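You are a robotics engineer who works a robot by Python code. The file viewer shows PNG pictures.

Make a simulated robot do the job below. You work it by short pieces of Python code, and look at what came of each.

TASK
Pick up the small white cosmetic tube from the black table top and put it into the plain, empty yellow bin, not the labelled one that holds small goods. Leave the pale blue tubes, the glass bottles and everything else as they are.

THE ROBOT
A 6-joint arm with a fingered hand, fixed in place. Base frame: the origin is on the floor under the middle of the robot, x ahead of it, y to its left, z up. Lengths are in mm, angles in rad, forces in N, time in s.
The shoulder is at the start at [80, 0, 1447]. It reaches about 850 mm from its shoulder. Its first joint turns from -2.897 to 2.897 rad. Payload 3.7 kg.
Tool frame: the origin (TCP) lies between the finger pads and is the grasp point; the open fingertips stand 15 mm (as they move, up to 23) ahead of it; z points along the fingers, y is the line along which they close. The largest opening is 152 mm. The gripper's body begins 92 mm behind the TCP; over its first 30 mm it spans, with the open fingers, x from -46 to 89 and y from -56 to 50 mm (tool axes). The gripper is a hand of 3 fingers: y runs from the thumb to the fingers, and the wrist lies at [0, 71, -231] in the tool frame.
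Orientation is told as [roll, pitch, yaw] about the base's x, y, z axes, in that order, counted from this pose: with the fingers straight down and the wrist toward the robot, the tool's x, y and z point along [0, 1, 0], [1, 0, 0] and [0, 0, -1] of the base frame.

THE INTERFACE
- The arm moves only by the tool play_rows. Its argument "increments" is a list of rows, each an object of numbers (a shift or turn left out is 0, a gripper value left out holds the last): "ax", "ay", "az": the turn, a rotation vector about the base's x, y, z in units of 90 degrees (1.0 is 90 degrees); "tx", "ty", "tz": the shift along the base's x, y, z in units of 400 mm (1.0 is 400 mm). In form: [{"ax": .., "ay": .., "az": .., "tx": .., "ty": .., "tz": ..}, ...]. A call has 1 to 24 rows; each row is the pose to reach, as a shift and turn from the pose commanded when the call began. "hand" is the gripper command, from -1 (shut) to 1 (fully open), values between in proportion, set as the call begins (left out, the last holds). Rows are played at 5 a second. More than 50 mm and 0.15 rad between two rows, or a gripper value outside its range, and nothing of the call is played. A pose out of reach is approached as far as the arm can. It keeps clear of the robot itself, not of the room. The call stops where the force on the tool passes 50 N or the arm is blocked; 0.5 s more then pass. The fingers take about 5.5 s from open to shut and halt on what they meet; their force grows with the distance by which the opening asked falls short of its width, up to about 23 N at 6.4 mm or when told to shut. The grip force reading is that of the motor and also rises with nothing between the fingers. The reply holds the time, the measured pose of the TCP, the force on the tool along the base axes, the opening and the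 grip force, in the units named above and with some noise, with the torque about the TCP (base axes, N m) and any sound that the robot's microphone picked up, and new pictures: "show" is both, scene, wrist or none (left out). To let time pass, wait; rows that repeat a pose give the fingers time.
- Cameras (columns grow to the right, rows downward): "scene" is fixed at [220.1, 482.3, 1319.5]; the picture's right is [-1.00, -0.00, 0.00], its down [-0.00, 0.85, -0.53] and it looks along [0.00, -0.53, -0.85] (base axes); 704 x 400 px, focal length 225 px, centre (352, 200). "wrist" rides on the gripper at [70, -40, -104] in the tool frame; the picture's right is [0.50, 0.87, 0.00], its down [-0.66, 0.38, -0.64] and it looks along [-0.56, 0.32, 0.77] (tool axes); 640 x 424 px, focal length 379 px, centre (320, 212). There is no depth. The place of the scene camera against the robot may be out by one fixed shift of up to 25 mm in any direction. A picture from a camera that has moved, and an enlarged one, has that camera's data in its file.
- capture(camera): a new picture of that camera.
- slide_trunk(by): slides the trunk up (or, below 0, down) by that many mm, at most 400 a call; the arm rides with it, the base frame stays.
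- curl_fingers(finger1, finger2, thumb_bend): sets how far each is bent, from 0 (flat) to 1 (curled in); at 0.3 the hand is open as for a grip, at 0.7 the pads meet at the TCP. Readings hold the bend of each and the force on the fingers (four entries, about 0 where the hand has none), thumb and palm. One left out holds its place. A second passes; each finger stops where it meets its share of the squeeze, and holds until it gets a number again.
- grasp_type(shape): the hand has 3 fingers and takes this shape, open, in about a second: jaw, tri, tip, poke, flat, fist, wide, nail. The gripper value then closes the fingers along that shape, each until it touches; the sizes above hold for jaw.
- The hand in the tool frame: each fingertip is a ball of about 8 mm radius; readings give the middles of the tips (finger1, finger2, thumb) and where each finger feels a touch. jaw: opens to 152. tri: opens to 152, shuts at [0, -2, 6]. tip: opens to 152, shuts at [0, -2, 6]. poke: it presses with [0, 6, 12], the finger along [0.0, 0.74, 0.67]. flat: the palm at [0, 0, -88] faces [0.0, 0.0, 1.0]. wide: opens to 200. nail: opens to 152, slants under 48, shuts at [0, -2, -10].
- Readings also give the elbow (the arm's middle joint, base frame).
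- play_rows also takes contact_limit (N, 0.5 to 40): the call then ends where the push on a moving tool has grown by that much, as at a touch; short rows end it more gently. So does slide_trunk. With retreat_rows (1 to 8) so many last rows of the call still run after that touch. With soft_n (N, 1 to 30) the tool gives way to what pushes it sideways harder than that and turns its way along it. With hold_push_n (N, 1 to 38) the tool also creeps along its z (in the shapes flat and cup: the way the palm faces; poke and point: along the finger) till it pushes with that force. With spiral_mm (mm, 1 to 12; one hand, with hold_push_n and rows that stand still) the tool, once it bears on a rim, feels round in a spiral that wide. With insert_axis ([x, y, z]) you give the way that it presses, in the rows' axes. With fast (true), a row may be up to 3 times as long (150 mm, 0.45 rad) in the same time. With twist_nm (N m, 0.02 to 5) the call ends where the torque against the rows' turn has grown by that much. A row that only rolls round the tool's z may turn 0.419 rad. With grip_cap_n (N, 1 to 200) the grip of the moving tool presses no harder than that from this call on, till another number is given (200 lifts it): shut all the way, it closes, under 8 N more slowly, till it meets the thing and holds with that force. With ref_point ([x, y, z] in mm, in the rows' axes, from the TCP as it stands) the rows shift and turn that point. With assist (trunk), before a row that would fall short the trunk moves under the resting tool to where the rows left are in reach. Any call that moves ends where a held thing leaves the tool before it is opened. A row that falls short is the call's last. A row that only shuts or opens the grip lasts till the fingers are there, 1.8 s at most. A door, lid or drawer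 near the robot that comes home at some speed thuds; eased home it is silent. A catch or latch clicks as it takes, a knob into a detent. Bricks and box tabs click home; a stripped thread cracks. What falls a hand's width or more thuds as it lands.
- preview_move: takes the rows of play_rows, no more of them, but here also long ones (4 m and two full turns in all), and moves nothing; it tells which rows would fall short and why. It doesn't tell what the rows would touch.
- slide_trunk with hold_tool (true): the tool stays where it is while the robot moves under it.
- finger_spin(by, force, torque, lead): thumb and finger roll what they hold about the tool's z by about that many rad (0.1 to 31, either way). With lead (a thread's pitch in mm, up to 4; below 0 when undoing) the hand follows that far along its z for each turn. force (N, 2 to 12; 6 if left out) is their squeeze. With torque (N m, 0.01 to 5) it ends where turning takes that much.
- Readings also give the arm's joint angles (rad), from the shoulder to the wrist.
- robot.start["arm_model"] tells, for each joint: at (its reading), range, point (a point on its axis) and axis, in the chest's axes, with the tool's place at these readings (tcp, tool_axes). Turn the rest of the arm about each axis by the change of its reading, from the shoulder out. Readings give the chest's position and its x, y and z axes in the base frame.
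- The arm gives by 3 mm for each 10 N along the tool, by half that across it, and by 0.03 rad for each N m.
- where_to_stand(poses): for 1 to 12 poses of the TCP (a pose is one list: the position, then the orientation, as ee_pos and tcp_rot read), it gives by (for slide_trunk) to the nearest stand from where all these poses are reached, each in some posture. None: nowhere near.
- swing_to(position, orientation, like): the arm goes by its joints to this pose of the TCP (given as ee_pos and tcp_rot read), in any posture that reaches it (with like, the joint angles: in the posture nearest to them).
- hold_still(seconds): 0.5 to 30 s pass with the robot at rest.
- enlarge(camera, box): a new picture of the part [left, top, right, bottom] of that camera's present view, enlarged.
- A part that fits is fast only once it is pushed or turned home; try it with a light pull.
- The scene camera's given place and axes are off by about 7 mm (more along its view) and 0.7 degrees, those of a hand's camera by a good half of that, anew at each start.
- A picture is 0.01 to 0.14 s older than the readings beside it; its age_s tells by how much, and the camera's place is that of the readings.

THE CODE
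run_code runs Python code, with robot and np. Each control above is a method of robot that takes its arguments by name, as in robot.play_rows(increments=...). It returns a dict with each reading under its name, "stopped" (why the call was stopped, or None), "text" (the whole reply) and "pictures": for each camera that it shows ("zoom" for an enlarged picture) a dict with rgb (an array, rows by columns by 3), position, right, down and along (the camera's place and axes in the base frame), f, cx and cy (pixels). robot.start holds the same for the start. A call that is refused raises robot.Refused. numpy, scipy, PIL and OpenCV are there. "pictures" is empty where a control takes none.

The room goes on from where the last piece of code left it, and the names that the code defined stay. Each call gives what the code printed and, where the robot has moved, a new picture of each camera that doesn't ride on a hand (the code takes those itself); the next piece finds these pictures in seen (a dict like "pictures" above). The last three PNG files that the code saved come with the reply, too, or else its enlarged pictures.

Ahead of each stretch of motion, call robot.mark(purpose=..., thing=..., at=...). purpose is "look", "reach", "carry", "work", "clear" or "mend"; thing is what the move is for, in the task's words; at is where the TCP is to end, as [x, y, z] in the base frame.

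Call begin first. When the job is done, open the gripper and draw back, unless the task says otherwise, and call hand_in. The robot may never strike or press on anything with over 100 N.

Request:
begin()

```text
The code runs in /workdir/runs/start0.
t: 0.0
ee_pos: [520.7, -124.9, 923.6]
tcp_rot: [0.0, 0.001, -0.001]
wrist_force: [-0.5, -0.4, -0.8]
ft_torque: [0.0, -0.02, -0.03]
opening: 152.1
grip_force: 0.1
shape: jaw
bend: [0.3, 0.3, 0.3]
finger forces: [0.0, 0.1, 0.0, 0.1, 0.1, 0.1]
fingertips: [[73.0, 42.0, 5.4], [-73.1, 42.0, 6.3], [0.2, -83.1, 6.6]]
joint angles: [0.239, 0.855, 0.0, 0.476, -0.169, -2.011, -0.257]
elbow: [354.0, -67.6, 1249.5]
trunk travel left (down, up): [-807.0, 33.0]
chest position: [0.7, -0.5, 1447.9]
chest axes: [[1.0, 0.0, 0.0], [0.0, 1.0, 0.0], [0.0, 0.0, 1.0]]
at 0 s; pictures: scene
```

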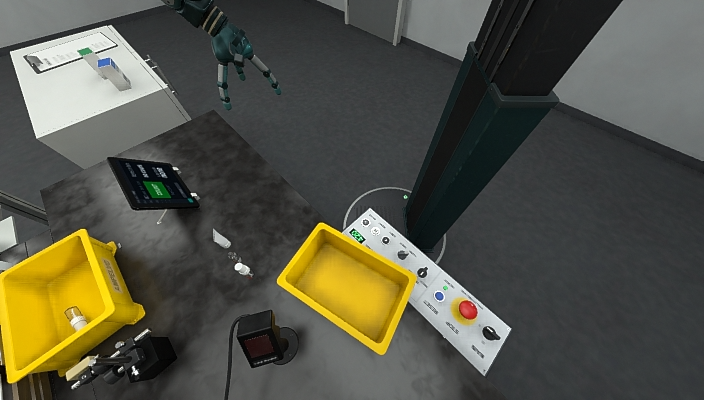

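```python
from PIL import Image
print(robot.start.keys())
print(robot.start['arm_model'])
def save(p,name,s=1):
    im=Image.fromarray(np.asarray(p['rgb']).astype(np.uint8))
    if s!=1: im=im.resize((int(im.width*s),int(im.height*s)),Image.LANCZOS)
    im.save(name)
r=robot.enlarge(camera='scene',box=[190,205,290,295]); z1=r['pictures']['zoom']; print({k:v for k,v in z1.items() if k!='rgb'}); save(z1,'z1.png')
r=robot.capture(camera='wrist'); w0=r['pictures']['wrist']; save(w0,'w0.png',2); print({k:v for k,v in w0.items() if k!='rgb'})
r=robot.capture(camera='scene'); s0=r['pictures']['scene']; save(s0,'s0.png',2); print({k:v for k,v in s0.items() if k!='rgb'})
```

```text
dict_keys(['stopped', 'text', 't', 'ee_pos', 'tcp_rot', 'wrist_force', 'ft_torque', 'opening', 'grip_force', 'shape', 'bend', 'finger forces', 'fingertips', 'joint angles', 'elbow', 'trunk travel left (down, up)', 'chest position', 'chest axes', 'pictures', 'arm_model'])
{'at': [0.23841, 0.85521, 0.0, 0.4763, -0.1686, -2.0101, -0.25639], 'range': [[-2.86234, 2.86234], [-1.15192, 2.16421], [0.0, 0.0], [0.03491, 2.56563], [-2.86234, 2.86234], [-2.00713, 0.95993], [-3.00197, 3.00197]], 'point': [[79.9, 0.1, 98.3], [79.9, 0.1, 0.1], [155.0, -18.2, -67.1], [352.6, -66.2, -197.4], [423.6, -83.5, -251.3], [591.6, -124.3, -293.4], [546.6, -124.3, -347.1]], 'axis': [[0.0, 0.0, -1.0], [-0.2362, -0.9717, 0.0], [0.0, 0.0, 0.0], [-0.2362, -0.9717, 0.0], [0.944, -0.2295, -0.237], [-0.1942, -0.9673, 0.163], [-0.6428, 0.0, -0.7661]], 'slides': [False, False, False, False, False, False, False], 'tcp': [520.9, -124.3, -524.0], 'tool_axes': [[-0.0001, 1.0, 0.0], [1.0, 0.0001, 0.0], [0.0, 0.0, -1.0]]}
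{'position': array([ 220.1,  482.3, 1319.5]), 'right': array([-1.    , -0.0039,  0.    ]), 'down': array([-0.0033,  0.8451, -0.5346]), 'along': array([ 0.0021, -0.5346, -0.8451]), 'f': 1000.4, 'cx': 849.8, 'cy': -22.2, 'age_s': 0.09}
{'position': array([ 480.1,  -55.4, 1026.4]), 'right': array([8.664e-01, 4.995e-01, 1.000e-04]), 'down': array([ 0.3819, -0.6627,  0.6442]), 'along': array([ 0.3217, -0.558 , -0.7649]), 'f': 379.3, 'cx': 320.0, 'cy': 212.0, 'age_s': 0.05}
{'position': array([ 220.1,  482.3, 1319.5]), 'right': array([-1.    , -0.0039,  0.    ]), 'down': array([-0.0033,  0.8451, -0.5346]), 'along': array([ 0.0021, -0.5346, -0.8451]), 'f': 225.1, 'cx': 352.0, 'cy': 200.0, 'age_s': 0.09}
at 0 s; pictures: z1.png, w0.png, s0.png
```

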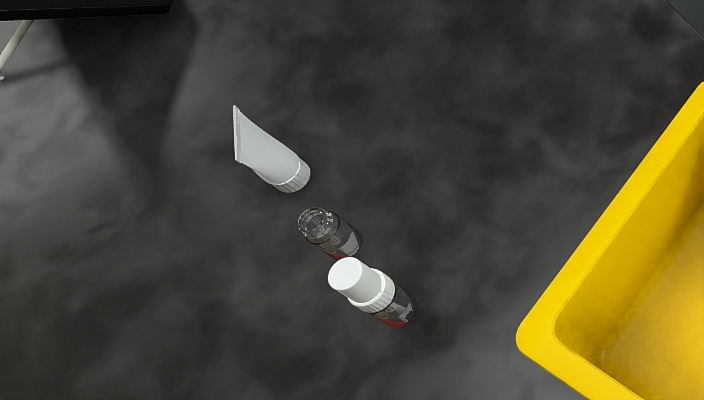

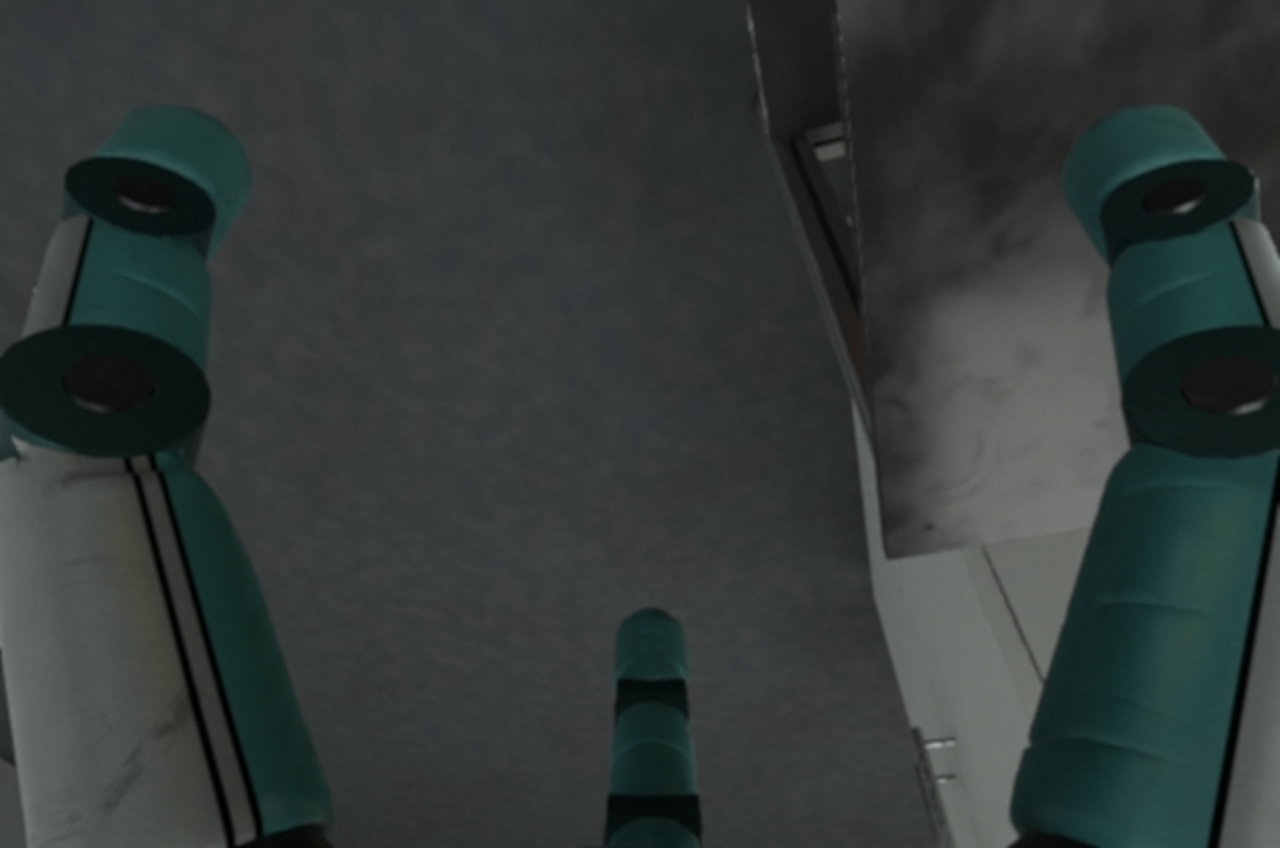

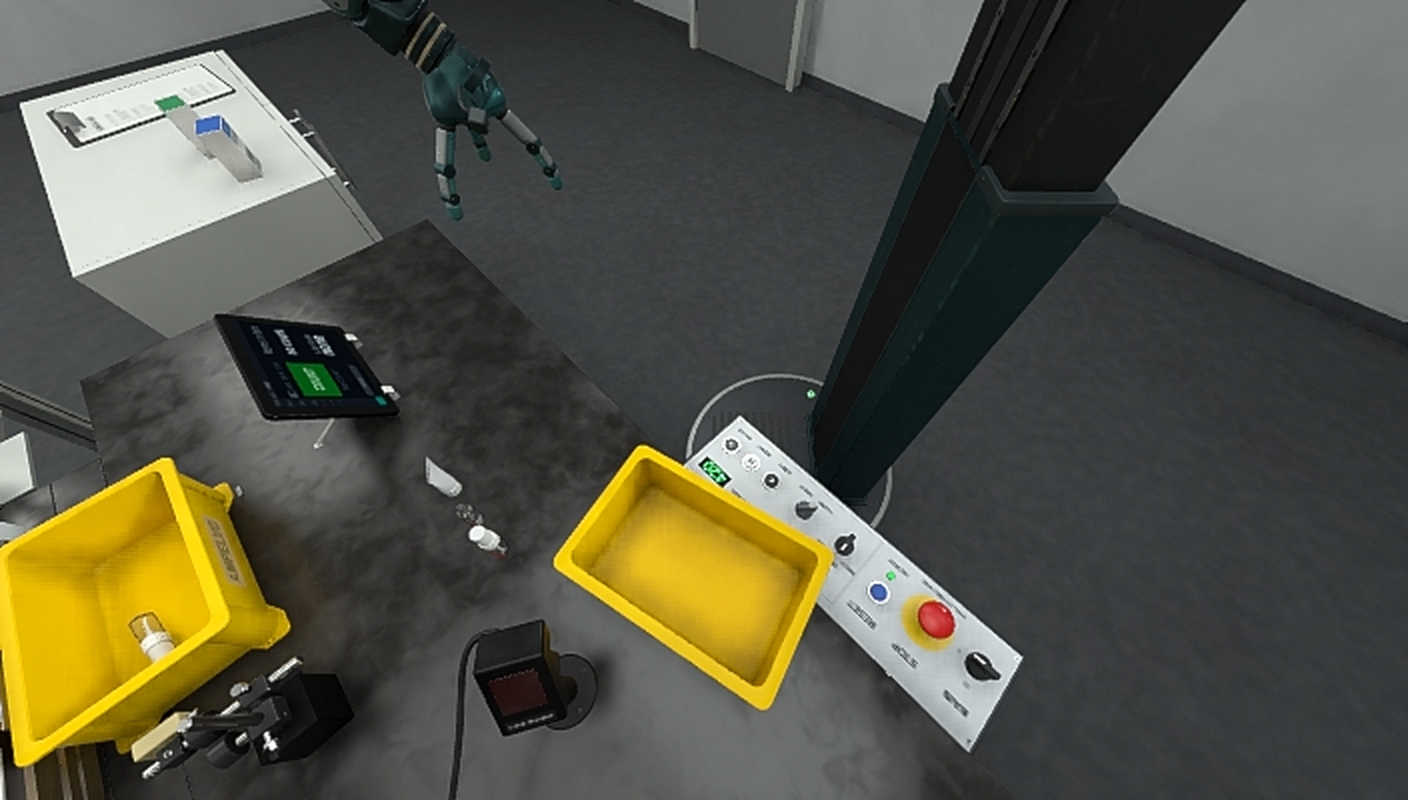

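```python
def zoom(box,name,cam='scene',s=1):
    r=robot.enlarge(camera=cam,box=box); z=r['pictures']['zoom']; save(z,name,s); return z
z2=zoom([195,218,275,284],'z2.png',s=2)
z3=zoom([0,200,210,400],'z3.png',s=2)
z4=zoom([220,200,500,400],'z4.png',s=2)
for z in (z2,z3,z4): print(z['f'],z['cx'],z['cy'],z['rgb'].shape)
```

```text
1364.2 1061.1 -109.1 (400, 704, 3)
450.2 704.0 0.0 (400, 704, 3)
450.2 336.0 0.0 (400, 704, 3)
at 0 s; pictures: z2.png, z3.png, z4.png
```

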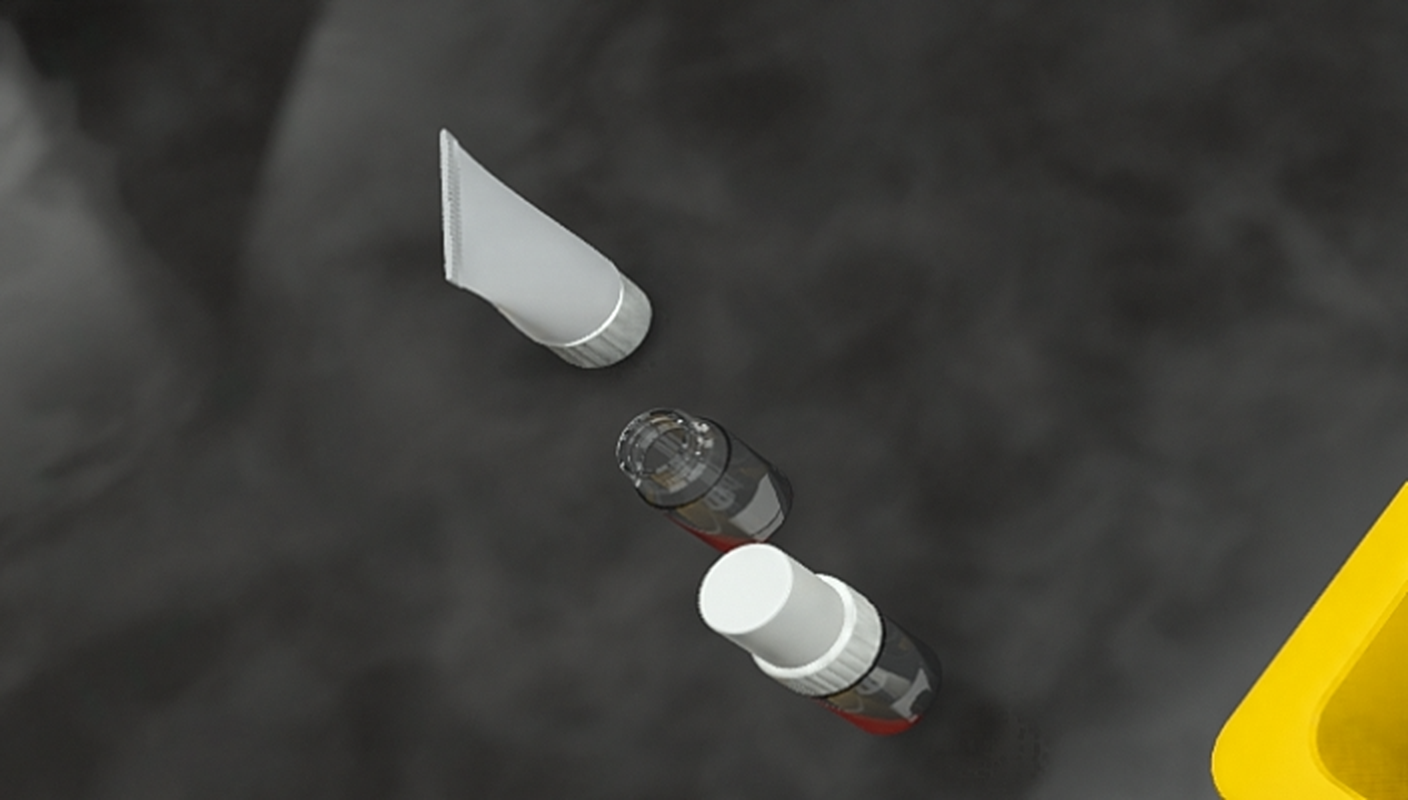

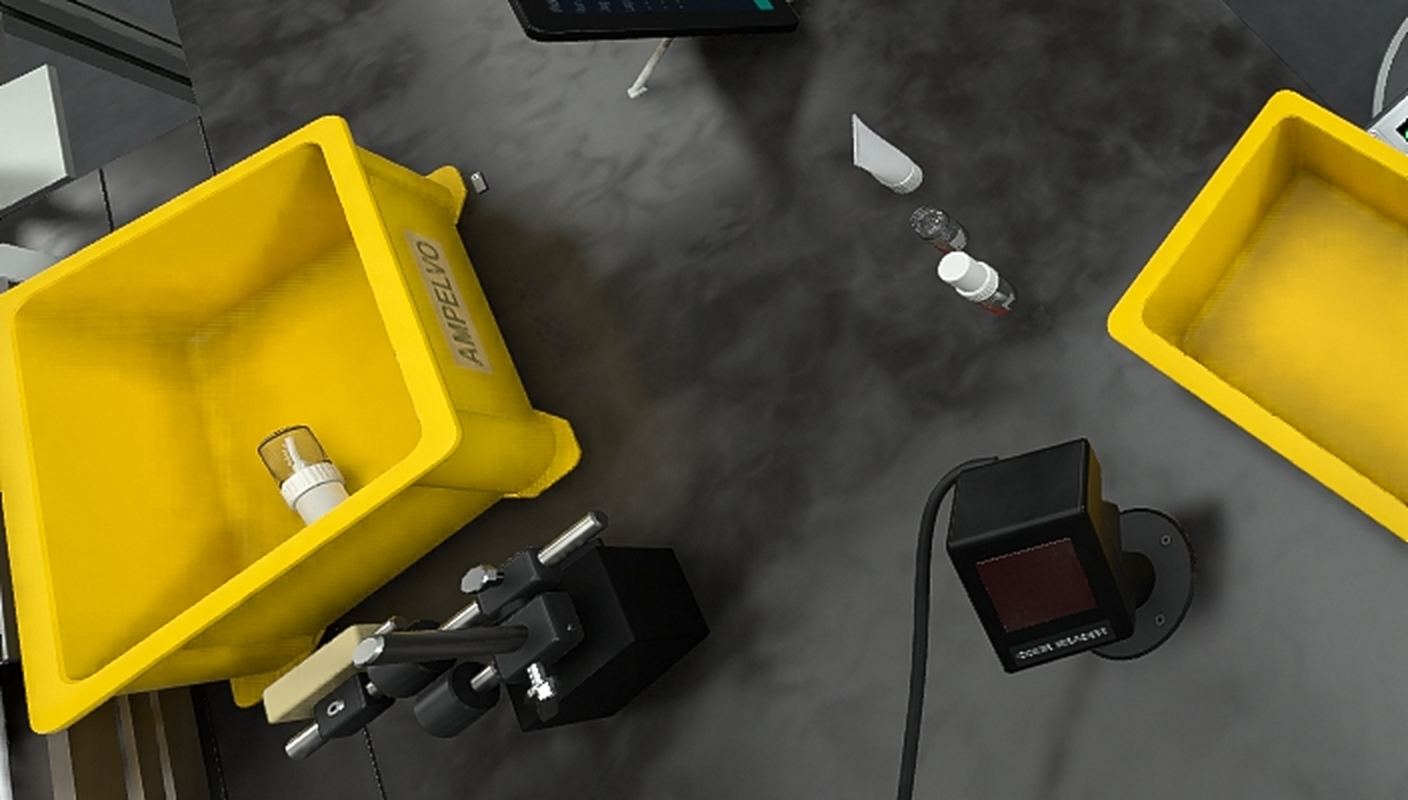

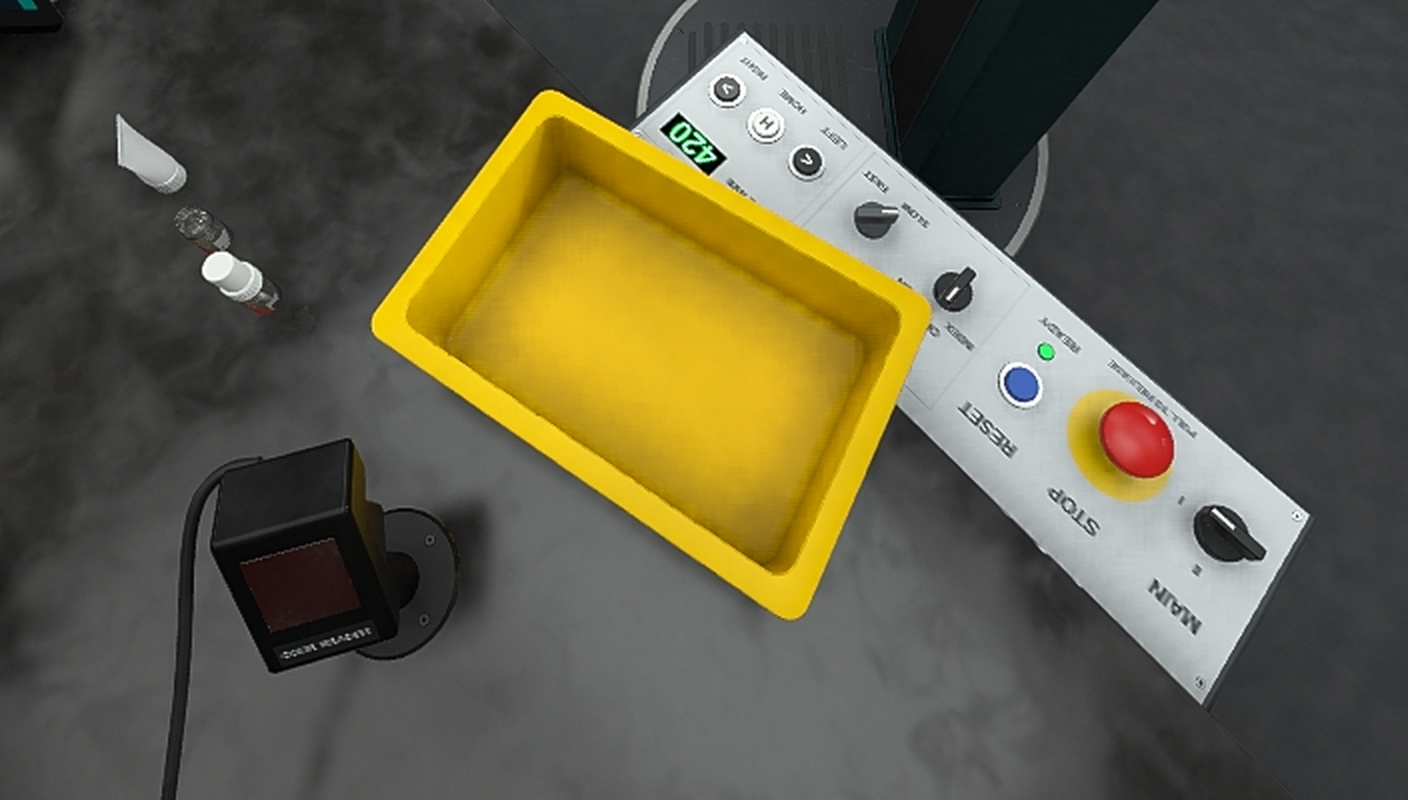

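```python
z5=zoom([190,50,310,125],'z5.png',s=2)
z6=zoom([390,210,560,330],'z6.png',cam='wrist',s=2)
z7=zoom([110,30,230,130],'z7.png',s=2)
for z in (z5,z6,z7): print(z['f'],z['cx'],z['cy'],z['rgb'].shape)
```

```text
1200.5 896.0 800.0 (400, 704, 3)
1340.3 -227.7 7.1 (424, 640, 3)
900.4 1080.0 680.0 (400, 704, 3)
at 0 s; pictures: z5.png, z6.png, z7.png
```

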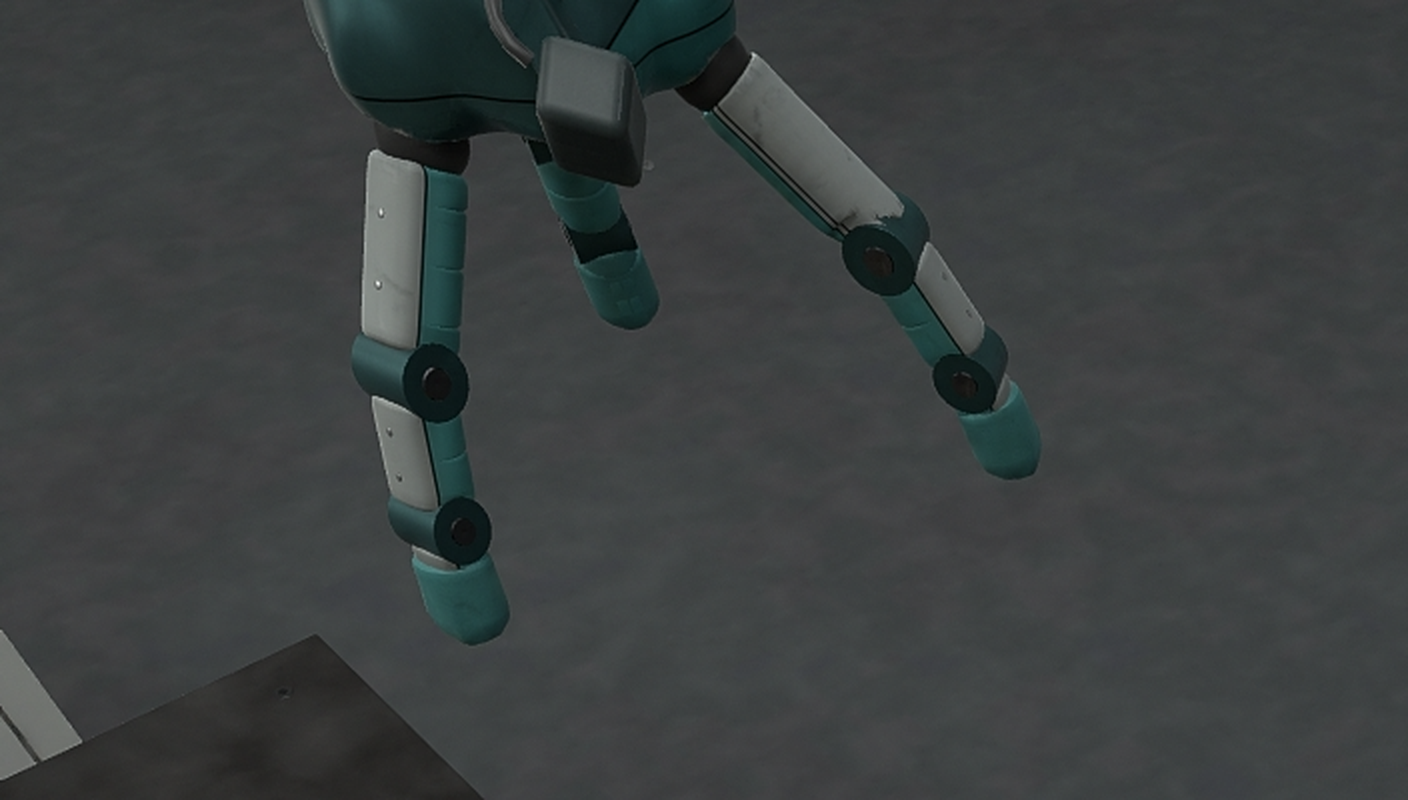

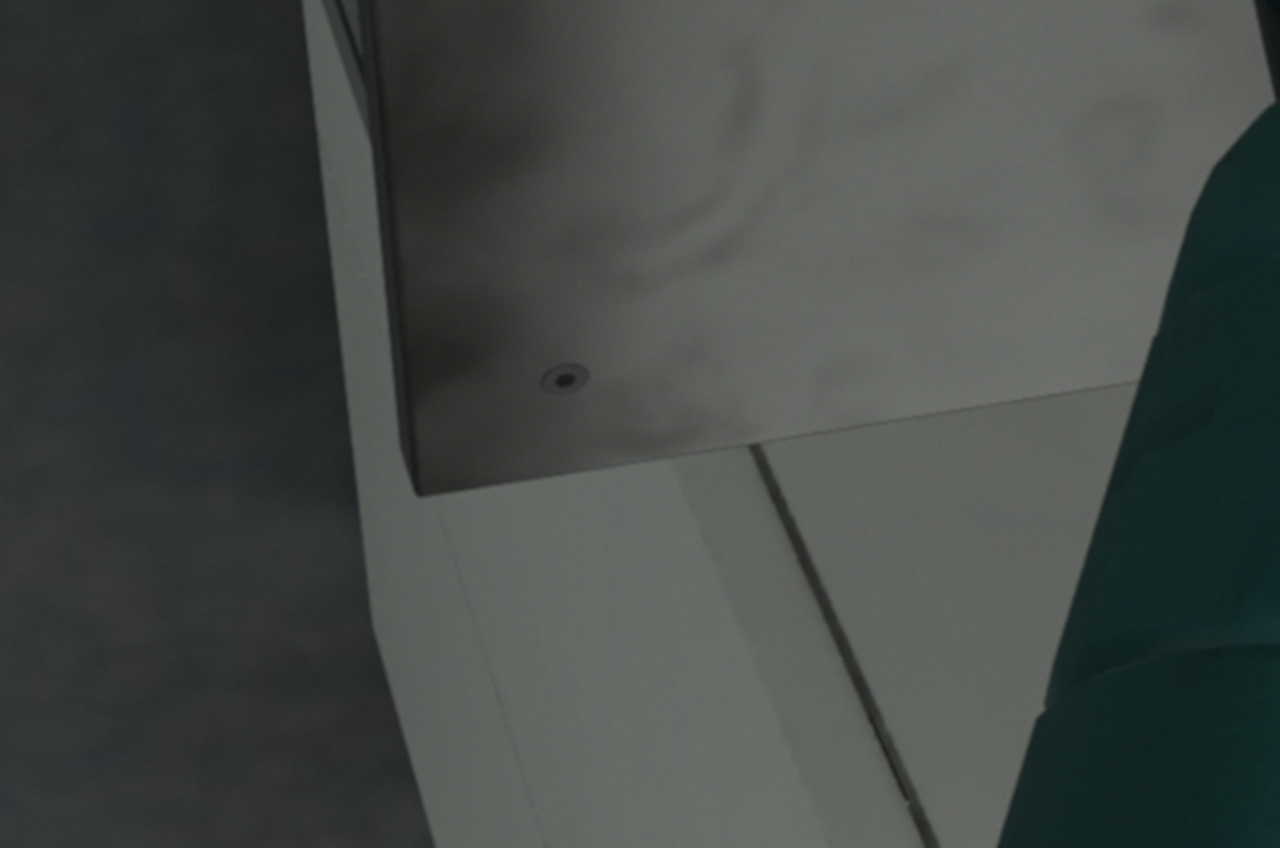

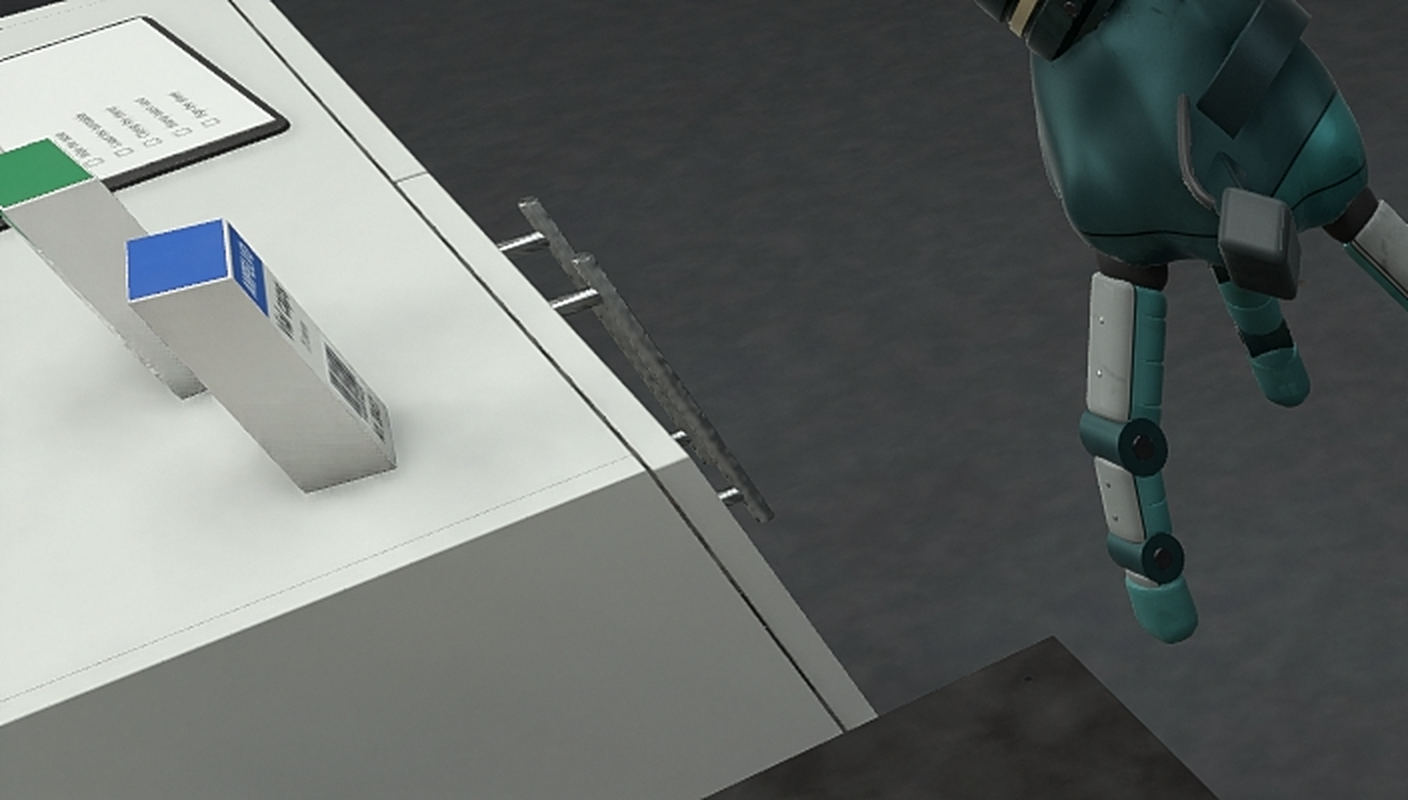

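```python
from scipy.spatial.transform import Rotation as Rot
from scipy.optimize import least_squares
def ray(p,u,v,s=1):
    d=p['along']+p['right']*(u/s-p['cx'])/p['f']+p['down']*(v/s-p['cy'])/p['f']
    return np.array(p['position'],float), d/np.linalg.norm(d)
def proj(p,X,s=1):
    d=np.array(X)-p['position']
    return s*np.array([p['cx']+p['f']*(d@p['right'])/(d@p['along']),p['cy']+p['f']*(d@p['down'])/(d@p['along'])])
def tri(rays):
    A=np.zeros((3,3));b=np.zeros(3)
    for o,d in rays:
        M=np.eye(3)-np.outer(d,d);A+=M;b+=M@o
    X=np.linalg.solve(A,b)
    return X,[np.linalg.norm(np.cross(X-o,d)) for o,d in rays]
def onz(r,z):
    o,d=r; return o+d*(z-o[2])/d[2]
R0=np.array([[0,1,0],[1,0,0],[0,0,-1.]]).T
def Rtool(rpy): return Rot.from_euler('xyz',rpy).as_matrix()@R0
np.set_printoptions(precision=1,suppress=True)
st=robot.start
tips=[np.array(st['ee_pos'])+Rtool(st['tcp_rot'])@np.array(t) for t in st['fingertips']]
for t in tips: print(t,proj(z5,t,2),proj(w0,t,2))
print(proj(z5,w0['position'],2))
print(tri([ray(z5,317,634,2),ray(z6,420,495,2)]))
print(tri([ray(z5,284,692,2),ray(z6,565,379,2)]))
```

```text
[562.8 -51.9 918.2] [484.7 686.2] [1157.7  138.4]
[ 562.6 -198.   917.3] [633.5 369.3] [640.9 647. ]
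[ 437.6 -124.6  917.1] [1015.3  522.3] [141. 139.]
[636.1 261.8]
(array([ 732.9, -246.1,  789.4]), [np.float64(4.977532925990273), np.float64(4.977532925989929)])
(array([ 739.3, -222.3,  783.8]), [np.float64(4.969720408583074), np.float64(4.9697204085828535)])
at 0 s; pictures: none, as the robot has not moved
```

```python
def adj(p,x):
    q=dict(p); Rm=Rot.from_rotvec(x[3:6]).as_matrix()
    q['position']=np.array(p['position'])+x[:3]
    for k in ('right','down','along'): q[k]=Rm@np.array(p[k])
    return q
obs=[(474,611),(631,301),(1011,449)]
def res(x):
    c=adj(z5,x); r=[]
    for t,o in zip(tips,obs): r+=list((proj(c,t,2)-o)/4)
    for a,b in (((317,634),(420,495)),((284,692),(565,379))):
        r1=ray(c,*a,2);r2=ray(z6,*b,2);n=np.cross(r1[1],r2[1]);n/=np.linalg.norm(n)
        r.append((r1[0]-r2[0])@n/4)
    r+=list(x[:3]/14)+list(x[3:]/0.008)
    return r
sol=least_squares(res,np.zeros(6),x_scale=[1,1,1,.001,.001,.001]);xs=sol.x;print(xs[:3],xs[3:]*1000,sol.fun)
c=adj(z5,xs)
print(tri([ray(c,317,634,2),ray(z6,420,495,2)]))
print(tri([ray(c,284,692,2),ray(z6,565,379,2)]))
for zt in (740,760,780,800):
    c2=adj(z2,xs)
    print(zt,'tube',onz(ray(c2,597,319,2),zt),'b1',onz(ray(c2,742,505,2),zt),'b2',onz(ray(c2,888,685,2),zt))
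```

```text
[ -2.   10.3 -13.7] [ 0.9 -1.2  3.8] [ 0.4 -0.  -0.6 -0.3  0.2  0.4  0.   0.  -0.1  0.7 -1.   0.1 -0.1  0.5]
(array([ 766.2, -273.8,  750.4]), [np.float64(0.0017353142898349327), np.float64(0.001735314289894266)])
(array([ 769.2, -243.6,  748.1]), [np.float64(0.02520220164143912), np.float64(0.025202201641299212)])
740 tube [553.4 276.3 740. ] b1 [510.3 317.1 740. ] b2 [470.3 353.9 740. ]
760 tube [541.5 284.  760. ] b1 [499.9 323.3 760. ] b2 [461.4 358.8 760. ]
780 tube [529.7 291.6 780. ] b1 [489.6 329.5 780. ] b2 [452.5 363.7 780. ]
800 tube [517.8 299.3 800. ] b1 [479.3 335.7 800. ] b2 [443.6 368.6 800. ]
at 0 s; pictures: none, as the robot has not moved
```

```python
zt=750
c2=adj(z2,xs);c3=adj(z3,xs);c4=adj(z4,xs);cs=adj(s0,xs)
def height(c,base,uv,s=2):
    o,d=ray(c,*uv,s); t=((np.array(base)[:2]-o[:2])@d[:2])/(d[:2]@d[:2]); return o+t*d
tb=onz(ray(c2,597,319,2),zt);print(tb)
top=height(c2,tb,(446.5,205));print(top)
a=onz(ray(c2,444,130,2),top[2]);b=onz(ray(c2,449,278,2),top[2]);print(a,b,np.linalg.norm(a-b))
print('cap',onz(ray(c2,640,288,2),zt),onz(ray(c2,570,363,2),zt))
b1=onz(ray(c2,742,505,2),zt);print(b1,height(c2,b1,(657,446)))
b2=onz(ray(c2,888,685,2),zt);print(b2,height(c2,b2,(745,588)))
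print('bin floor',[onz(ray(c4,*uv,2),zt+3) for uv in ((568,165),(866,345),(775,575),(443,350))])
for h in (800,820,840,860):
    P=[onz(ray(c4,*uv,2),h) for uv in ((548,83),(938,300),(797,627),(365,327))]
    print(h,P,np.mean(P,0),[np.linalg.norm(P[i]-P[i-1]) for i in range(4)])
print('tablet',[onz(ray(cs,*uv,2),zt+10) for uv in ((398,413),(345,328),(317,446))])
for h in (860,900,940): print([onz(ray(cs,*uv,2),h) for uv in ((265,418),(216,315))])
rb=onz(ray(c4,400,583,2),zt);print('reader',rb,height(c4,rb,(300,540)))
```

```text
[547.4 280.1 750. ]
[547.6 280.5 811.4]
[553.5 264.5 811.4] [542.1 295.5 811.4] 33.11848307452803
cap [540.3 273.1 750. ] [550.2 290.  750. ]
[505.1 320.2 750. ] [505.3 320.5 788. ]
[465.9 356.3 750. ] [465.7 356.  817.1]
bin floor [array([288.2, 271. , 753. ]), array([106.2, 381.2, 753. ]), array([165.4, 495. , 753. ]), array([353.1, 385.9, 753. ])]
800 [array([298.5, 235.4, 800. ]), array([ 73.7, 366.9, 800. ]), array([160.8, 514.9, 800. ]), array([385.5, 383.4, 800. ])] [229.7 375.2 800. ] [np.float64(171.70643141994466), np.float64(260.4559882410562), np.float64(171.8085393038807), np.float64(260.3237948111126)]
820 [array([295.4, 245.6, 820. ]), array([ 79.4, 371.8, 820. ]), array([163.1, 514.1, 820. ]), array([378.9, 387.8, 820. ])] [229.2 379.8 820. ] [np.float64(164.91683501636612), np.float64(250.15706684115267), np.float64(165.0149053618373), np.float64(250.0301005889513)]
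840 [array([292.2, 255.7, 840. ]), array([ 85.1, 376.8, 840. ]), array([165.4, 513.2, 840. ]), array([372.3, 392.1, 840. ])] [228.7 384.4 840. ] [np.float64(158.12723861278772), np.float64(239.85814544124906), np.float64(158.22127141979382), np.float64(239.73640636678994)]
860 [array([289. , 265.9, 860. ]), array([ 90.8, 381.8, 860. ]), array([167.6, 512.3, 860. ]), array([365.7, 396.4, 860. ])] [228.3 389.1 860. ] [np.float64(151.33764220920932), np.float64(229.55922404134552), np.float64(151.42763747775044), np.float64(229.44271214462873)]
tablet [array([652.5, 172.6, 760. ]), array([795.7,  16. , 760. ]), array([742.7, 224.9, 760. ])]
[array([722.7, 238.9, 860. ]), array([871.8,  81.7, 860. ])]
[array([677.4, 261.7, 900. ]), array([813.1, 118.6, 900. ])]
[array([632.2, 284.5, 940. ]), array([754.5, 155.5, 940. ])]
reader [359.7 500.  750. ] [358.8 484.6 910.4]
at 0 s; pictures: none, as the robot has not moved
```

```python
def row(dp,rv=(0,0,0)):
    return dict(tx=float(dp[0])/400,ty=float(dp[1])/400,tz=float(dp[2])/400,ax=float(rv[0])/(np.pi/2),ay=float(rv[1])/(np.pi/2),az=float(rv[2])/(np.pi/2))
p0=np.array(st['ee_pos'])
W=[((530,20,920),7),((542,200,900),16),((547,280,880),20),((547,280,830),20),((547,280,775),20),((547,280,880),20),((400,320,890),40),((235,390,880),60),((235,390,780),60)]
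r=robot.preview_move(increments=[row(np.array(p)-p0,(0,0,np.radians(y))) for p,y in W]);print(r['text'])
r=robot.where_to_stand(poses=[list(p)+[0,0,float(np.radians(y))] for p,y in W]);print(r['text'])
c5=adj(z5,xs);Rt=Rtool(st['tcp_rot'])
for a,b in (((436,383),(1228,386)),((463,531),(1174,194)),((878,261),(108,383)),((963,384),(143,193))):
    X,e=tri([ray(c5,*a,2),ray(w0,*b,2)]);print(Rt.T@(X-p0),e)
```

```text
would fall short: row 1, 2, 3, 4, 5, 6, 7, 8, 9 (row 1: joint 5 at its end (1 is at the shoulder); short by 133.0 mm and 0.122 rad; the last pose is in reach with the trunk moved by -100.0 mm; with assist the robot looks for a place from which the rows are in reach)
fingertips at the last pose, as now bent (base frame): [[193.0, 463.0, 773.0], [319.0, 390.0, 773.0], [193.0, 318.0, 773.0]]
by: None
[ 59.5  30.1 -46.6] [np.float64(1.3713512466770774), np.float64(1.3713512466768705)]
[ 69.1  36.2 -14. ] [np.float64(1.075969532023336), np.float64(1.0759695320230476)]
[  4.6 -63.8 -45.6] [np.float64(1.8344955692168832), np.float64(1.8344955692169076)]
[  4.2 -75.6 -13.3] [np.float64(1.5926653053141804), np.float64(1.5926653053143913)]
at 0 s; pictures: scene
```

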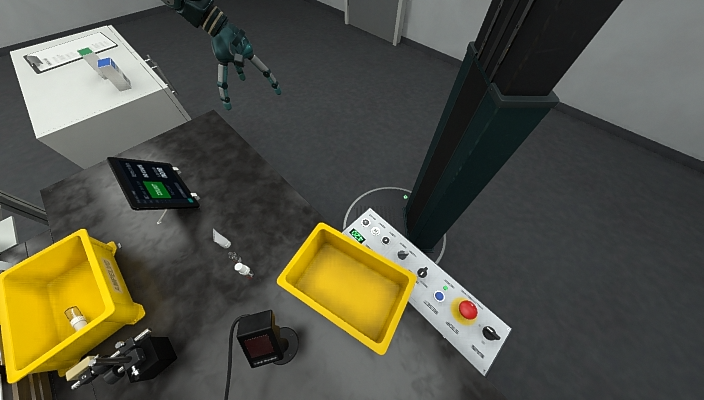

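```python
am=st['arm_model']; qat=np.array(am['at']); rng=np.array(am['range']); PT=np.array(am['point']); AX=np.array(am['axis'])
idx=[0,1,3,4,5,6]
def fk(q,cz=1447.9,full=False):
    Rm=np.eye(3);t=np.zeros(3);pts=[]
    for i in range(7):
        pts.append(Rm@PT[i]+t+[0,0,cz])
        if i==2: continue
        Ri=Rot.from_rotvec(AX[i]/np.linalg.norm(AX[i])*(q[i]-qat[i])).as_matrix()
        ti=PT[i]-Ri@PT[i]
        t=Rm@ti+t;Rm=Rm@Ri
    p=Rm@np.array(am['tcp'])+t+[0,0,cz];Ro=Rm@np.array(am['tool_axes']).T
    return (p,Ro,np.array(pts)) if full else (p,Ro)
def ik(p,Rd,q0,cz=1447.9,bound=False):
    def f(x):
        q=np.zeros(7);q[idx]=x;pp,Ro=fk(q,cz)
        return np.r_[(pp-p)/300,Rot.from_matrix(Ro@Rd.T).as_rotvec()]
    x0=np.array(q0)[idx]
    if bound: s=least_squares(f,np.clip(x0,rng[idx,0]+1e-4,rng[idx,1]-1e-4),bounds=(rng[idx,0],rng[idx,1]))
    else: s=least_squares(f,x0,method='lm')
    q=np.zeros(7);q[idx]=s.x
    return q,np.linalg.norm(s.fun)*300
def margin(q): return min((q-rng[:,0])[idx].min(),(rng[:,1]-q)[idx].min())
np.set_printoptions(precision=2,suppress=True,linewidth=160)
for cz in (1480,1448,1380,1300):
  for P in ((547,280,880),(547,280,775),(235,390,880),(235,390,778)):
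    out=[]
    for sg in (1,-1):
        q=qat.copy()
        for y in range(20,20+sg*200,sg*20):
            q,e=ik(np.array(P),Rtool([0,0,np.radians(y)]),q,cz)
            if e<0.5 and margin(q)>0.02: out.append(y)
    print(cz,P,sorted(set(out)))
```

```text
1480 (547, 280, 880) []
1480 (547, 280, 775) []
1480 (235, 390, 880) [-100, -80, -60, -40, -20, 0, 20, 100, 120, 140, 160, 180, 200]
1480 (235, 390, 778) [-60]
1448 (547, 280, 880) [160, 180, 200]
1448 (547, 280, 775) []
1448 (235, 390, 880) [-100, -80, -60, -40, -20, 0, 20, 120, 140, 160, 180, 200]
1448 (235, 390, 778) [-100, -80, -60, -40, 180, 200]
1380 (547, 280, 880) [-140, -120, -100, -80, 140, 160, 180, 200]
1380 (547, 280, 775) [-140, 200]
1380 (235, 390, 880) []
1380 (235, 390, 778) [-100, -80, -60, -40, -20, 0, 20, 120, 140, 160, 180, 200]
1300 (547, 280, 880) [-140, -120, -100, -80, -60, -40, 100, 120, 140, 160, 180, 200]
1300 (547, 280, 775) [140, 160, 180, 200]
1300 (235, 390, 880) []
1300 (235, 390, 778) []
at 0 s; pictures: none, as the robot has not moved
```

```python
def ikyaw(P,Y,cz):
    q=qat.copy()
    for s in np.linspace(0,1,12)[1:]:
        q,e=ik(p0+(np.array(P)-p0)*s,Rtool([0,0,np.radians(Y*s)]),q,1448+(cz-1448)*s-60*np.sin(np.pi*s))
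    return q,e
for Y in (-100,20,140,200):
  for cz in (1380,1350,1320,1290,1250):
    print('yaw',Y,'cz',cz)
    for P in ((547,280,880),(547,280,775),(235,390,860),(235,390,778)):
        q,e=ikyaw(P,Y,cz)
        print('   ',P,q[idx],round(e,1),round(margin(q),2),fk(q,cz,True)[2][3].round())
```

```text
yaw -100 cz 1380
    (547, 280, 880) [-0.43  0.66  0.96  0.59 -1.24  2.09] 0.0 0.77 [ 296.  100. 1133.]
    (547, 280, 775) [-0.44  0.82  0.24  0.84 -0.77  1.65] 16.0 0.2 [ 328.  116. 1173.]
    (235, 390, 860) [-1.15  0.16  1.7   0.17 -1.18  2.89] 0.0 0.11 [ 117.   82. 1049.]
    (235, 390, 778) [-1.15  0.16  1.39  0.2  -0.88  2.82] 0.0 0.18 [ 116.   82. 1049.]
yaw -100 cz 1350
    (547, 280, 880) [-0.43  0.66  1.08  0.57 -1.33  2.16] 0.0 0.67 [ 295.  100. 1102.]
    (547, 280, 775) [-0.43  0.87  0.24  0.8  -0.83  1.7 ] 0.7 0.2 [ 336.  119. 1156.]
    (235, 390, 860) [-1.15  0.18  1.79  0.16 -1.29  2.91] 0.0 0.09 [ 119.   88. 1021.]
    (235, 390, 778) [-1.15  0.15  1.51  0.19 -0.99  2.85] 0.0 0.15 [ 115.   79. 1018.]
yaw -100 cz 1320
    (547, 280, 880) [-0.43  0.67  1.17  0.56 -1.42  2.21] 0.0 0.59 [ 297.  101. 1074.]
    (547, 280, 775) [-0.43  0.71  0.69  0.65 -1.06  1.95] 0.0 0.66 [ 306.  105. 1084.]
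    (235, 390, 860) [-1.15  0.21  1.87  0.16 -1.4   2.93] 0.0 0.08 [123.  96. 993.]
    (235, 390, 778) [-1.15  0.16  1.63  0.18 -1.1   2.87] 0.0 0.13 [115.  80. 988.]
yaw -100 cz 1290
    (547, 280, 880) [-0.43  0.69  1.25  0.56 -1.5   2.27] 0.0 0.5 [ 302.  103. 1049.]
    (547, 280, 775) [-0.43  0.67  0.88  0.61 -1.18  2.05] 0.0 0.83 [ 298.  101. 1045.]
    (235, 390, 860) [-1.15  0.25  1.94  0.16 -1.51  2.94] 0.0 0.06 [128. 107. 967.]
    (235, 390, 778) [-1.15  0.17  1.72  0.17 -1.21  2.89] 0.0 0.11 [117.  83. 959.]
yaw -100 cz 1250
    (547, 280, 880) [-0.43  0.73  1.33  0.56 -1.61  2.33] 0.0 0.4 [ 310.  106. 1019.]
    (547, 280, 775) [-0.43  0.66  1.06  0.58 -1.32  2.15] 0.0 0.69 [ 295.  100. 1002.]
    (235, 390, 860) [-1.15  0.31  2.02  0.16 -1.65  2.96] 0.0 0.04 [136. 125. 935.]
    (235, 390, 778) [-1.15  0.2   1.84  0.16 -1.36  2.92] 0.0 0.08 [121.  92. 922.]
yaw 20 cz 1380
    (547, 280, 880) [-0.52  1.05  0.24  0.11 -1.87  0.17] 49.7 0.14 [ 352.  155. 1240.]
    (547, 280, 775) [-0.52  0.9   0.24  0.11 -1.65  0.15] 89.5 0.2 [ 331.  144. 1195.]
    (235, 390, 860) [-1.08  0.54  1.11  0.53 -2.14  0.91] 0.0 -0.13 [ 177.  182. 1106.]
    (235, 390, 778) [-1.08  0.65  0.57  0.45 -1.76  0.69] 0.0 0.24 [ 191.  208. 1130.]
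yaw 20 cz 1350
    (547, 280, 880) [-0.52  1.09  0.24  0.12 -1.93  0.18] 40.6 0.07 [ 357.  158. 1224.]
    (547, 280, 775) [-0.52  0.94  0.24  0.11 -1.71  0.15] 76.9 0.2 [ 337.  147. 1177.]
    (235, 390, 860) [-1.08  0.54  1.22  0.57 -2.23  0.98] 0.0 -0.23 [ 177.  182. 1076.]
    (235, 390, 778) [-1.08  0.58  0.83  0.48 -1.93  0.78] 0.0 0.07 [ 182.  191. 1084.]
yaw 20 cz 1320
    (547, 280, 880) [-0.52  1.14  0.24  0.12 -1.99  0.18] 32.5 0.01 [ 362.  161. 1209.]
    (547, 280, 775) [-0.52  0.98  0.24  0.11 -1.78  0.16] 65.3 0.2 [ 344.  151. 1160.]
    (235, 390, 860) [-1.08  0.55  1.31  0.63 -2.32  1.06] 0.0 -0.31 [ 179.  184. 1048.]
    (235, 390, 778) [-1.08  0.55  1.01  0.51 -2.06  0.86] 0.0 -0.05 [ 178.  184. 1047.]
yaw 20 cz 1290
    (547, 280, 880) [-0.52  1.18  0.24  0.12 -2.05  0.19] 25.4 -0.05 [ 366.  163. 1194.]
    (547, 280, 775) [-0.52  1.03  0.24  0.11 -1.84  0.17] 54.7 0.17 [ 349.  154. 1143.]
    (235, 390, 860) [-1.08  0.57  1.39  0.69 -2.4   1.14] 0.0 -0.39 [ 181.  189. 1022.]
    (235, 390, 778) [-1.08  0.54  1.14  0.54 -2.16  0.93] 0.0 -0.16 [ 177.  181. 1015.]
yaw 20 cz 1250
    (547, 280, 880) [-0.52  1.25  0.24  0.13 -2.13  0.2 ] 17.6 -0.12 [ 371.  166. 1174.]
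    (547, 280, 775) [-0.52  1.09  0.24  0.12 -1.92  0.17] 42.1 0.09 [ 356.  158. 1122.]
    (235, 390, 860) [-1.08  0.61  1.48  0.79 -2.49  1.28] 0.0 -0.48 [186. 199. 991.]
    (235, 390, 778) [-1.08  0.55  1.28  0.6  -2.29  1.03] 0.0 -0.28 [178. 183. 977.]
yaw 140 cz 1380
    (547, 280, 880) [-0.67  0.79  0.71 -0.7  -1.38 -1.68] 0.0 0.62 [ 290.  165. 1165.]
    (547, 280, 775) [-0.66  0.84  0.24 -0.81 -1.01 -1.35] 32.4 0.2 [ 299.  170. 1178.]
    (235, 390, 860) [-1.34  0.46  1.25 -0.67 -1.97 -1.29] 0.0 0.03 [ 121.  178. 1090.]
    (235, 390, 778) [-1.34  0.52  0.83 -0.61 -1.68 -1.07] 0.0 0.32 [ 125.  194. 1101.]
yaw 140 cz 1350
    (547, 280, 880) [-0.67  0.77  0.87 -0.68 -1.49 -1.77] 0.0 0.52 [ 286.  162. 1129.]
    (547, 280, 775) [-0.66  0.88  0.24 -0.79 -1.07 -1.4 ] 17.9 0.2 [ 305.  176. 1160.]
    (235, 390, 860) [-1.34  0.47  1.35 -0.71 -2.06 -1.37] 0.0 -0.05 [ 122.  180. 1061.]
    (235, 390, 778) [-1.34  0.48  1.02 -0.63 -1.81 -1.15] 0.0 0.2 [ 123.  184. 1063.]
yaw 140 cz 1320
    (547, 280, 880) [-0.67  0.77  0.98 -0.68 -1.58 -1.84] 0.0 0.43 [ 286.  162. 1098.]
    (547, 280, 775) [-0.67  0.93  0.24 -0.77 -1.12 -1.44] 4.5 0.2 [ 311.  182. 1143.]
    (235, 390, 860) [-1.34  0.48  1.44 -0.75 -2.14 -1.45] 0.0 -0.13 [ 123.  184. 1034.]
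    (235, 390, 778) [-1.34  0.46  1.16 -0.65 -1.91 -1.23] 0.0 0.1 [ 121.  179. 1030.]
yaw 140 cz 1290
    (547, 280, 880) [-0.67  0.78  1.07 -0.68 -1.66 -1.91] 0.0 0.35 [ 288.  164. 1071.]
    (547, 280, 775) [-0.67  0.82  0.59 -0.71 -1.32 -1.62] 0.0 0.56 [ 294.  169. 1082.]
    (235, 390, 860) [-1.34  0.51  1.51 -0.79 -2.21 -1.53] 0.0 -0.2 [ 124.  191. 1008.]
    (235, 390, 778) [-1.34  0.46  1.28 -0.68 -2.   -1.31] 0.0 0.01 [ 121.  178. 1000.]
yaw 140 cz 1250
    (547, 280, 880) [-0.67  0.81  1.17 -0.69 -1.75 -1.99] 0.0 0.25 [ 293.  168. 1040.]
    (547, 280, 775) [-0.67  0.77  0.84 -0.68 -1.47 -1.76] 0.0 0.53 [ 286.  163. 1029.]
    (235, 390, 860) [-1.34  0.55  1.6  -0.87 -2.29 -1.65] 0.0 -0.29 [127. 203. 977.]
    (235, 390, 778) [-1.34  0.47  1.41 -0.73 -2.11 -1.41] 0.0 -0.1 [122. 182. 962.]
yaw 200 cz 1380
    (547, 280, 880) [-0.57  0.56  1.15 -0.16 -1.03 -2.89] 0.0 0.11 [ 258.  114. 1110.]
    (547, 280, 775) [-0.57  0.73  0.4  -0.32 -0.47 -2.69] 0.0 0.31 [ 293.  136. 1149.]
    (235, 390, 860) [-1.33  0.24  1.6  -0.57 -1.43 -2.19] 0.0 0.58 [ 107.  111. 1057.]
    (235, 390, 778) [-1.33  0.24  1.27 -0.62 -1.16 -2.01] 0.0 0.84 [ 107.  114. 1057.]
yaw 200 cz 1350
    (547, 280, 880) [-0.57  0.57  1.25 -0.15 -1.13 -2.91] 0.0 0.1 [ 259.  115. 1081.]
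    (547, 280, 775) [-0.57  0.62  0.76 -0.22 -0.7  -2.8 ] 0.0 0.2 [ 270.  121. 1092.]
    (235, 390, 860) [-1.33  0.25  1.69 -0.57 -1.52 -2.25] 0.0 0.49 [ 108.  116. 1028.]
    (235, 390, 778) [-1.33  0.23  1.41 -0.6  -1.26 -2.08] 0.0 0.75 [ 106.  110. 1026.]
yaw 200 cz 1320
    (547, 280, 880) [-0.57  0.58  1.33 -0.15 -1.24 -2.92] 0.0 0.08 [ 263.  117. 1054.]
    (547, 280, 775) [-0.57  0.58  0.95 -0.19 -0.85 -2.85] 0.0 0.15 [ 262.  116. 1053.]
    (235, 390, 860) [-1.33  0.28  1.77 -0.57 -1.61 -2.31] 0.0 0.4 [ 110.  124. 1002.]
    (235, 390, 778) [-1.33  0.23  1.52 -0.58 -1.36 -2.15] 0.0 0.65 [106. 109. 996.]
yaw 200 cz 1290
    (547, 280, 880) [-0.57  0.61  1.41 -0.14 -1.33 -2.94] 0.0 0.06 [ 269.  121. 1030.]
    (547, 280, 775) [-0.57  0.56  1.09 -0.17 -0.97 -2.88] 0.0 0.13 [ 258.  114. 1020.]
    (235, 390, 860) [-1.33  0.31  1.84 -0.57 -1.69 -2.36] 0.0 0.31 [113. 135. 976.]
    (235, 390, 778) [-1.33  0.24  1.62 -0.57 -1.45 -2.21] 0.0 0.56 [107. 112. 967.]
yaw 200 cz 1250
    (547, 280, 880) [-0.57  0.65  1.48 -0.14 -1.45 -2.96] 0.0 0.05 [ 278.  127. 1000.]
    (547, 280, 775) [-0.57  0.57  1.23 -0.16 -1.12 -2.9 ] 0.0 0.1 [259. 114. 981.]
    (235, 390, 860) [-1.33  0.37  1.92 -0.58 -1.81 -2.44] 0.0 0.2 [117. 152. 945.]
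    (235, 390, 778) [-1.33  0.27  1.74 -0.56 -1.57 -2.29] 0.0 0.44 [109. 121. 930.]
at 0 s; pictures: none, as the robot has not moved
```

```python
def ease(n,a=0.25):
    t=(np.arange(2000)+.5)/2000
    v=np.minimum(1,np.minimum(t/a,(1-t)/a));c=np.r_[0,np.cumsum(v)];c/=c[-1]
    return np.interp(np.arange(1,n+1)/n,np.linspace(0,1,2001),c)
def bez(P,s):
    P=[np.array(p,float) for p in P]
    while len(P)>1: P=[P[i]*(1-s)+P[i+1]*s for i in range(len(P)-1)]
    return P[0]
goal=np.array([547,280,975.])
path=[(bez([p0,(520,-40,905),(520,170,975),goal],s),-100*s) for s in ease(18)]
q=qat.copy();prev=p0
for p,y in path:
    q,e=ik(p,Rtool([0,0,np.radians(y)]),q);print(p,round(y),q[idx],round(e,1),round(margin(q),3),round(np.linalg.norm(p-prev)));prev=p
rows=[row(p-p0,(0,0,np.radians(y))) for p,y in path]
print(robot.preview_move(increments=rows)['text'])
```

```text
[ 520.68 -122.78  923.16] -1 [ 0.24  0.85  0.47 -0.16 -2.01 -0.24] 0.0 -0.003 2
[ 520.63 -116.12  922.05] -3 [ 0.23  0.85  0.48 -0.12 -2.02 -0.19] 0.0 -0.012 7
[ 520.57 -104.07  920.86] -7 [ 0.22  0.83  0.51 -0.06 -2.04 -0.1 ] 0.0 -0.034 12
[520.52 -85.36 920.5 ] -13 [ 0.2   0.8   0.58  0.02 -2.08  0.04] 0.0 -0.07 19
[520.58 -59.35 921.92] -20 [ 0.16  0.76  0.68  0.14 -2.12  0.22] 0.0 -0.109 26
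[520.84 -30.02 925.21] -28 [ 0.12  0.71  0.78  0.27 -2.14  0.43] 0.0 -0.129 30
[521.37   1.37 929.96] -35 [ 0.08  0.67  0.87  0.4  -2.13  0.65] 0.0 -0.124 32
[522.22  34.27 935.8 ] -43 [ 0.03  0.64  0.95  0.51 -2.1   0.86] 0.0 -0.091 33
[523.46  68.14 942.33] -50 [-0.03  0.62  1.03  0.6  -2.04  1.07] 0.0 -0.032 35
[525.16 102.41 949.16] -57 [-0.09  0.6   1.08  0.66 -1.96  1.26] 0.0 0.047 35
[527.38 136.55 955.91] -65 [-0.15  0.59  1.12  0.7  -1.87  1.44] 0.0 0.142 35
[530.19 170.01 962.2 ] -72 [-0.21  0.59  1.15  0.71 -1.76  1.61] 0.0 0.247 34
[533.64 202.23 967.63] -80 [-0.28  0.6   1.15  0.7  -1.65  1.76] 0.0 0.359 33
[537.68 231.85 971.72] -87 [-0.34  0.61  1.14  0.67 -1.54  1.9 ] 0.0 0.472 30
[541.43 254.   973.91] -93 [-0.38  0.63  1.12  0.63 -1.44  2.01] 0.0 0.564 23
[544.42 268.82 974.78] -97 [-0.41  0.65  1.09  0.6  -1.38  2.09] 0.0 0.63 15
[546.34 277.26 974.99] -99 [-0.43  0.66  1.07  0.58 -1.34  2.14] 0.0 0.67 9
[547. 280. 975.] -100 [-0.43  0.66  1.07  0.58 -1.32  2.15] 0.0 0.684 3
would fall short: row 4, 5, 6, 7, 8, 9, 10, 11, 12, 13 (row 4: joint 5 at its end (1 is at the shoulder); short by 18.0 mm and 0.087 rad; another posture of the arm reaches the last pose; with assist the robot looks for a place from which the rows are in reach)
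fingertips at the last pose, as now bent (base frame): [[612.0, 227.0, 968.0], [468.0, 252.0, 968.0], [562.0, 363.0, 968.0]]
at 0 s; pictures: scene
```

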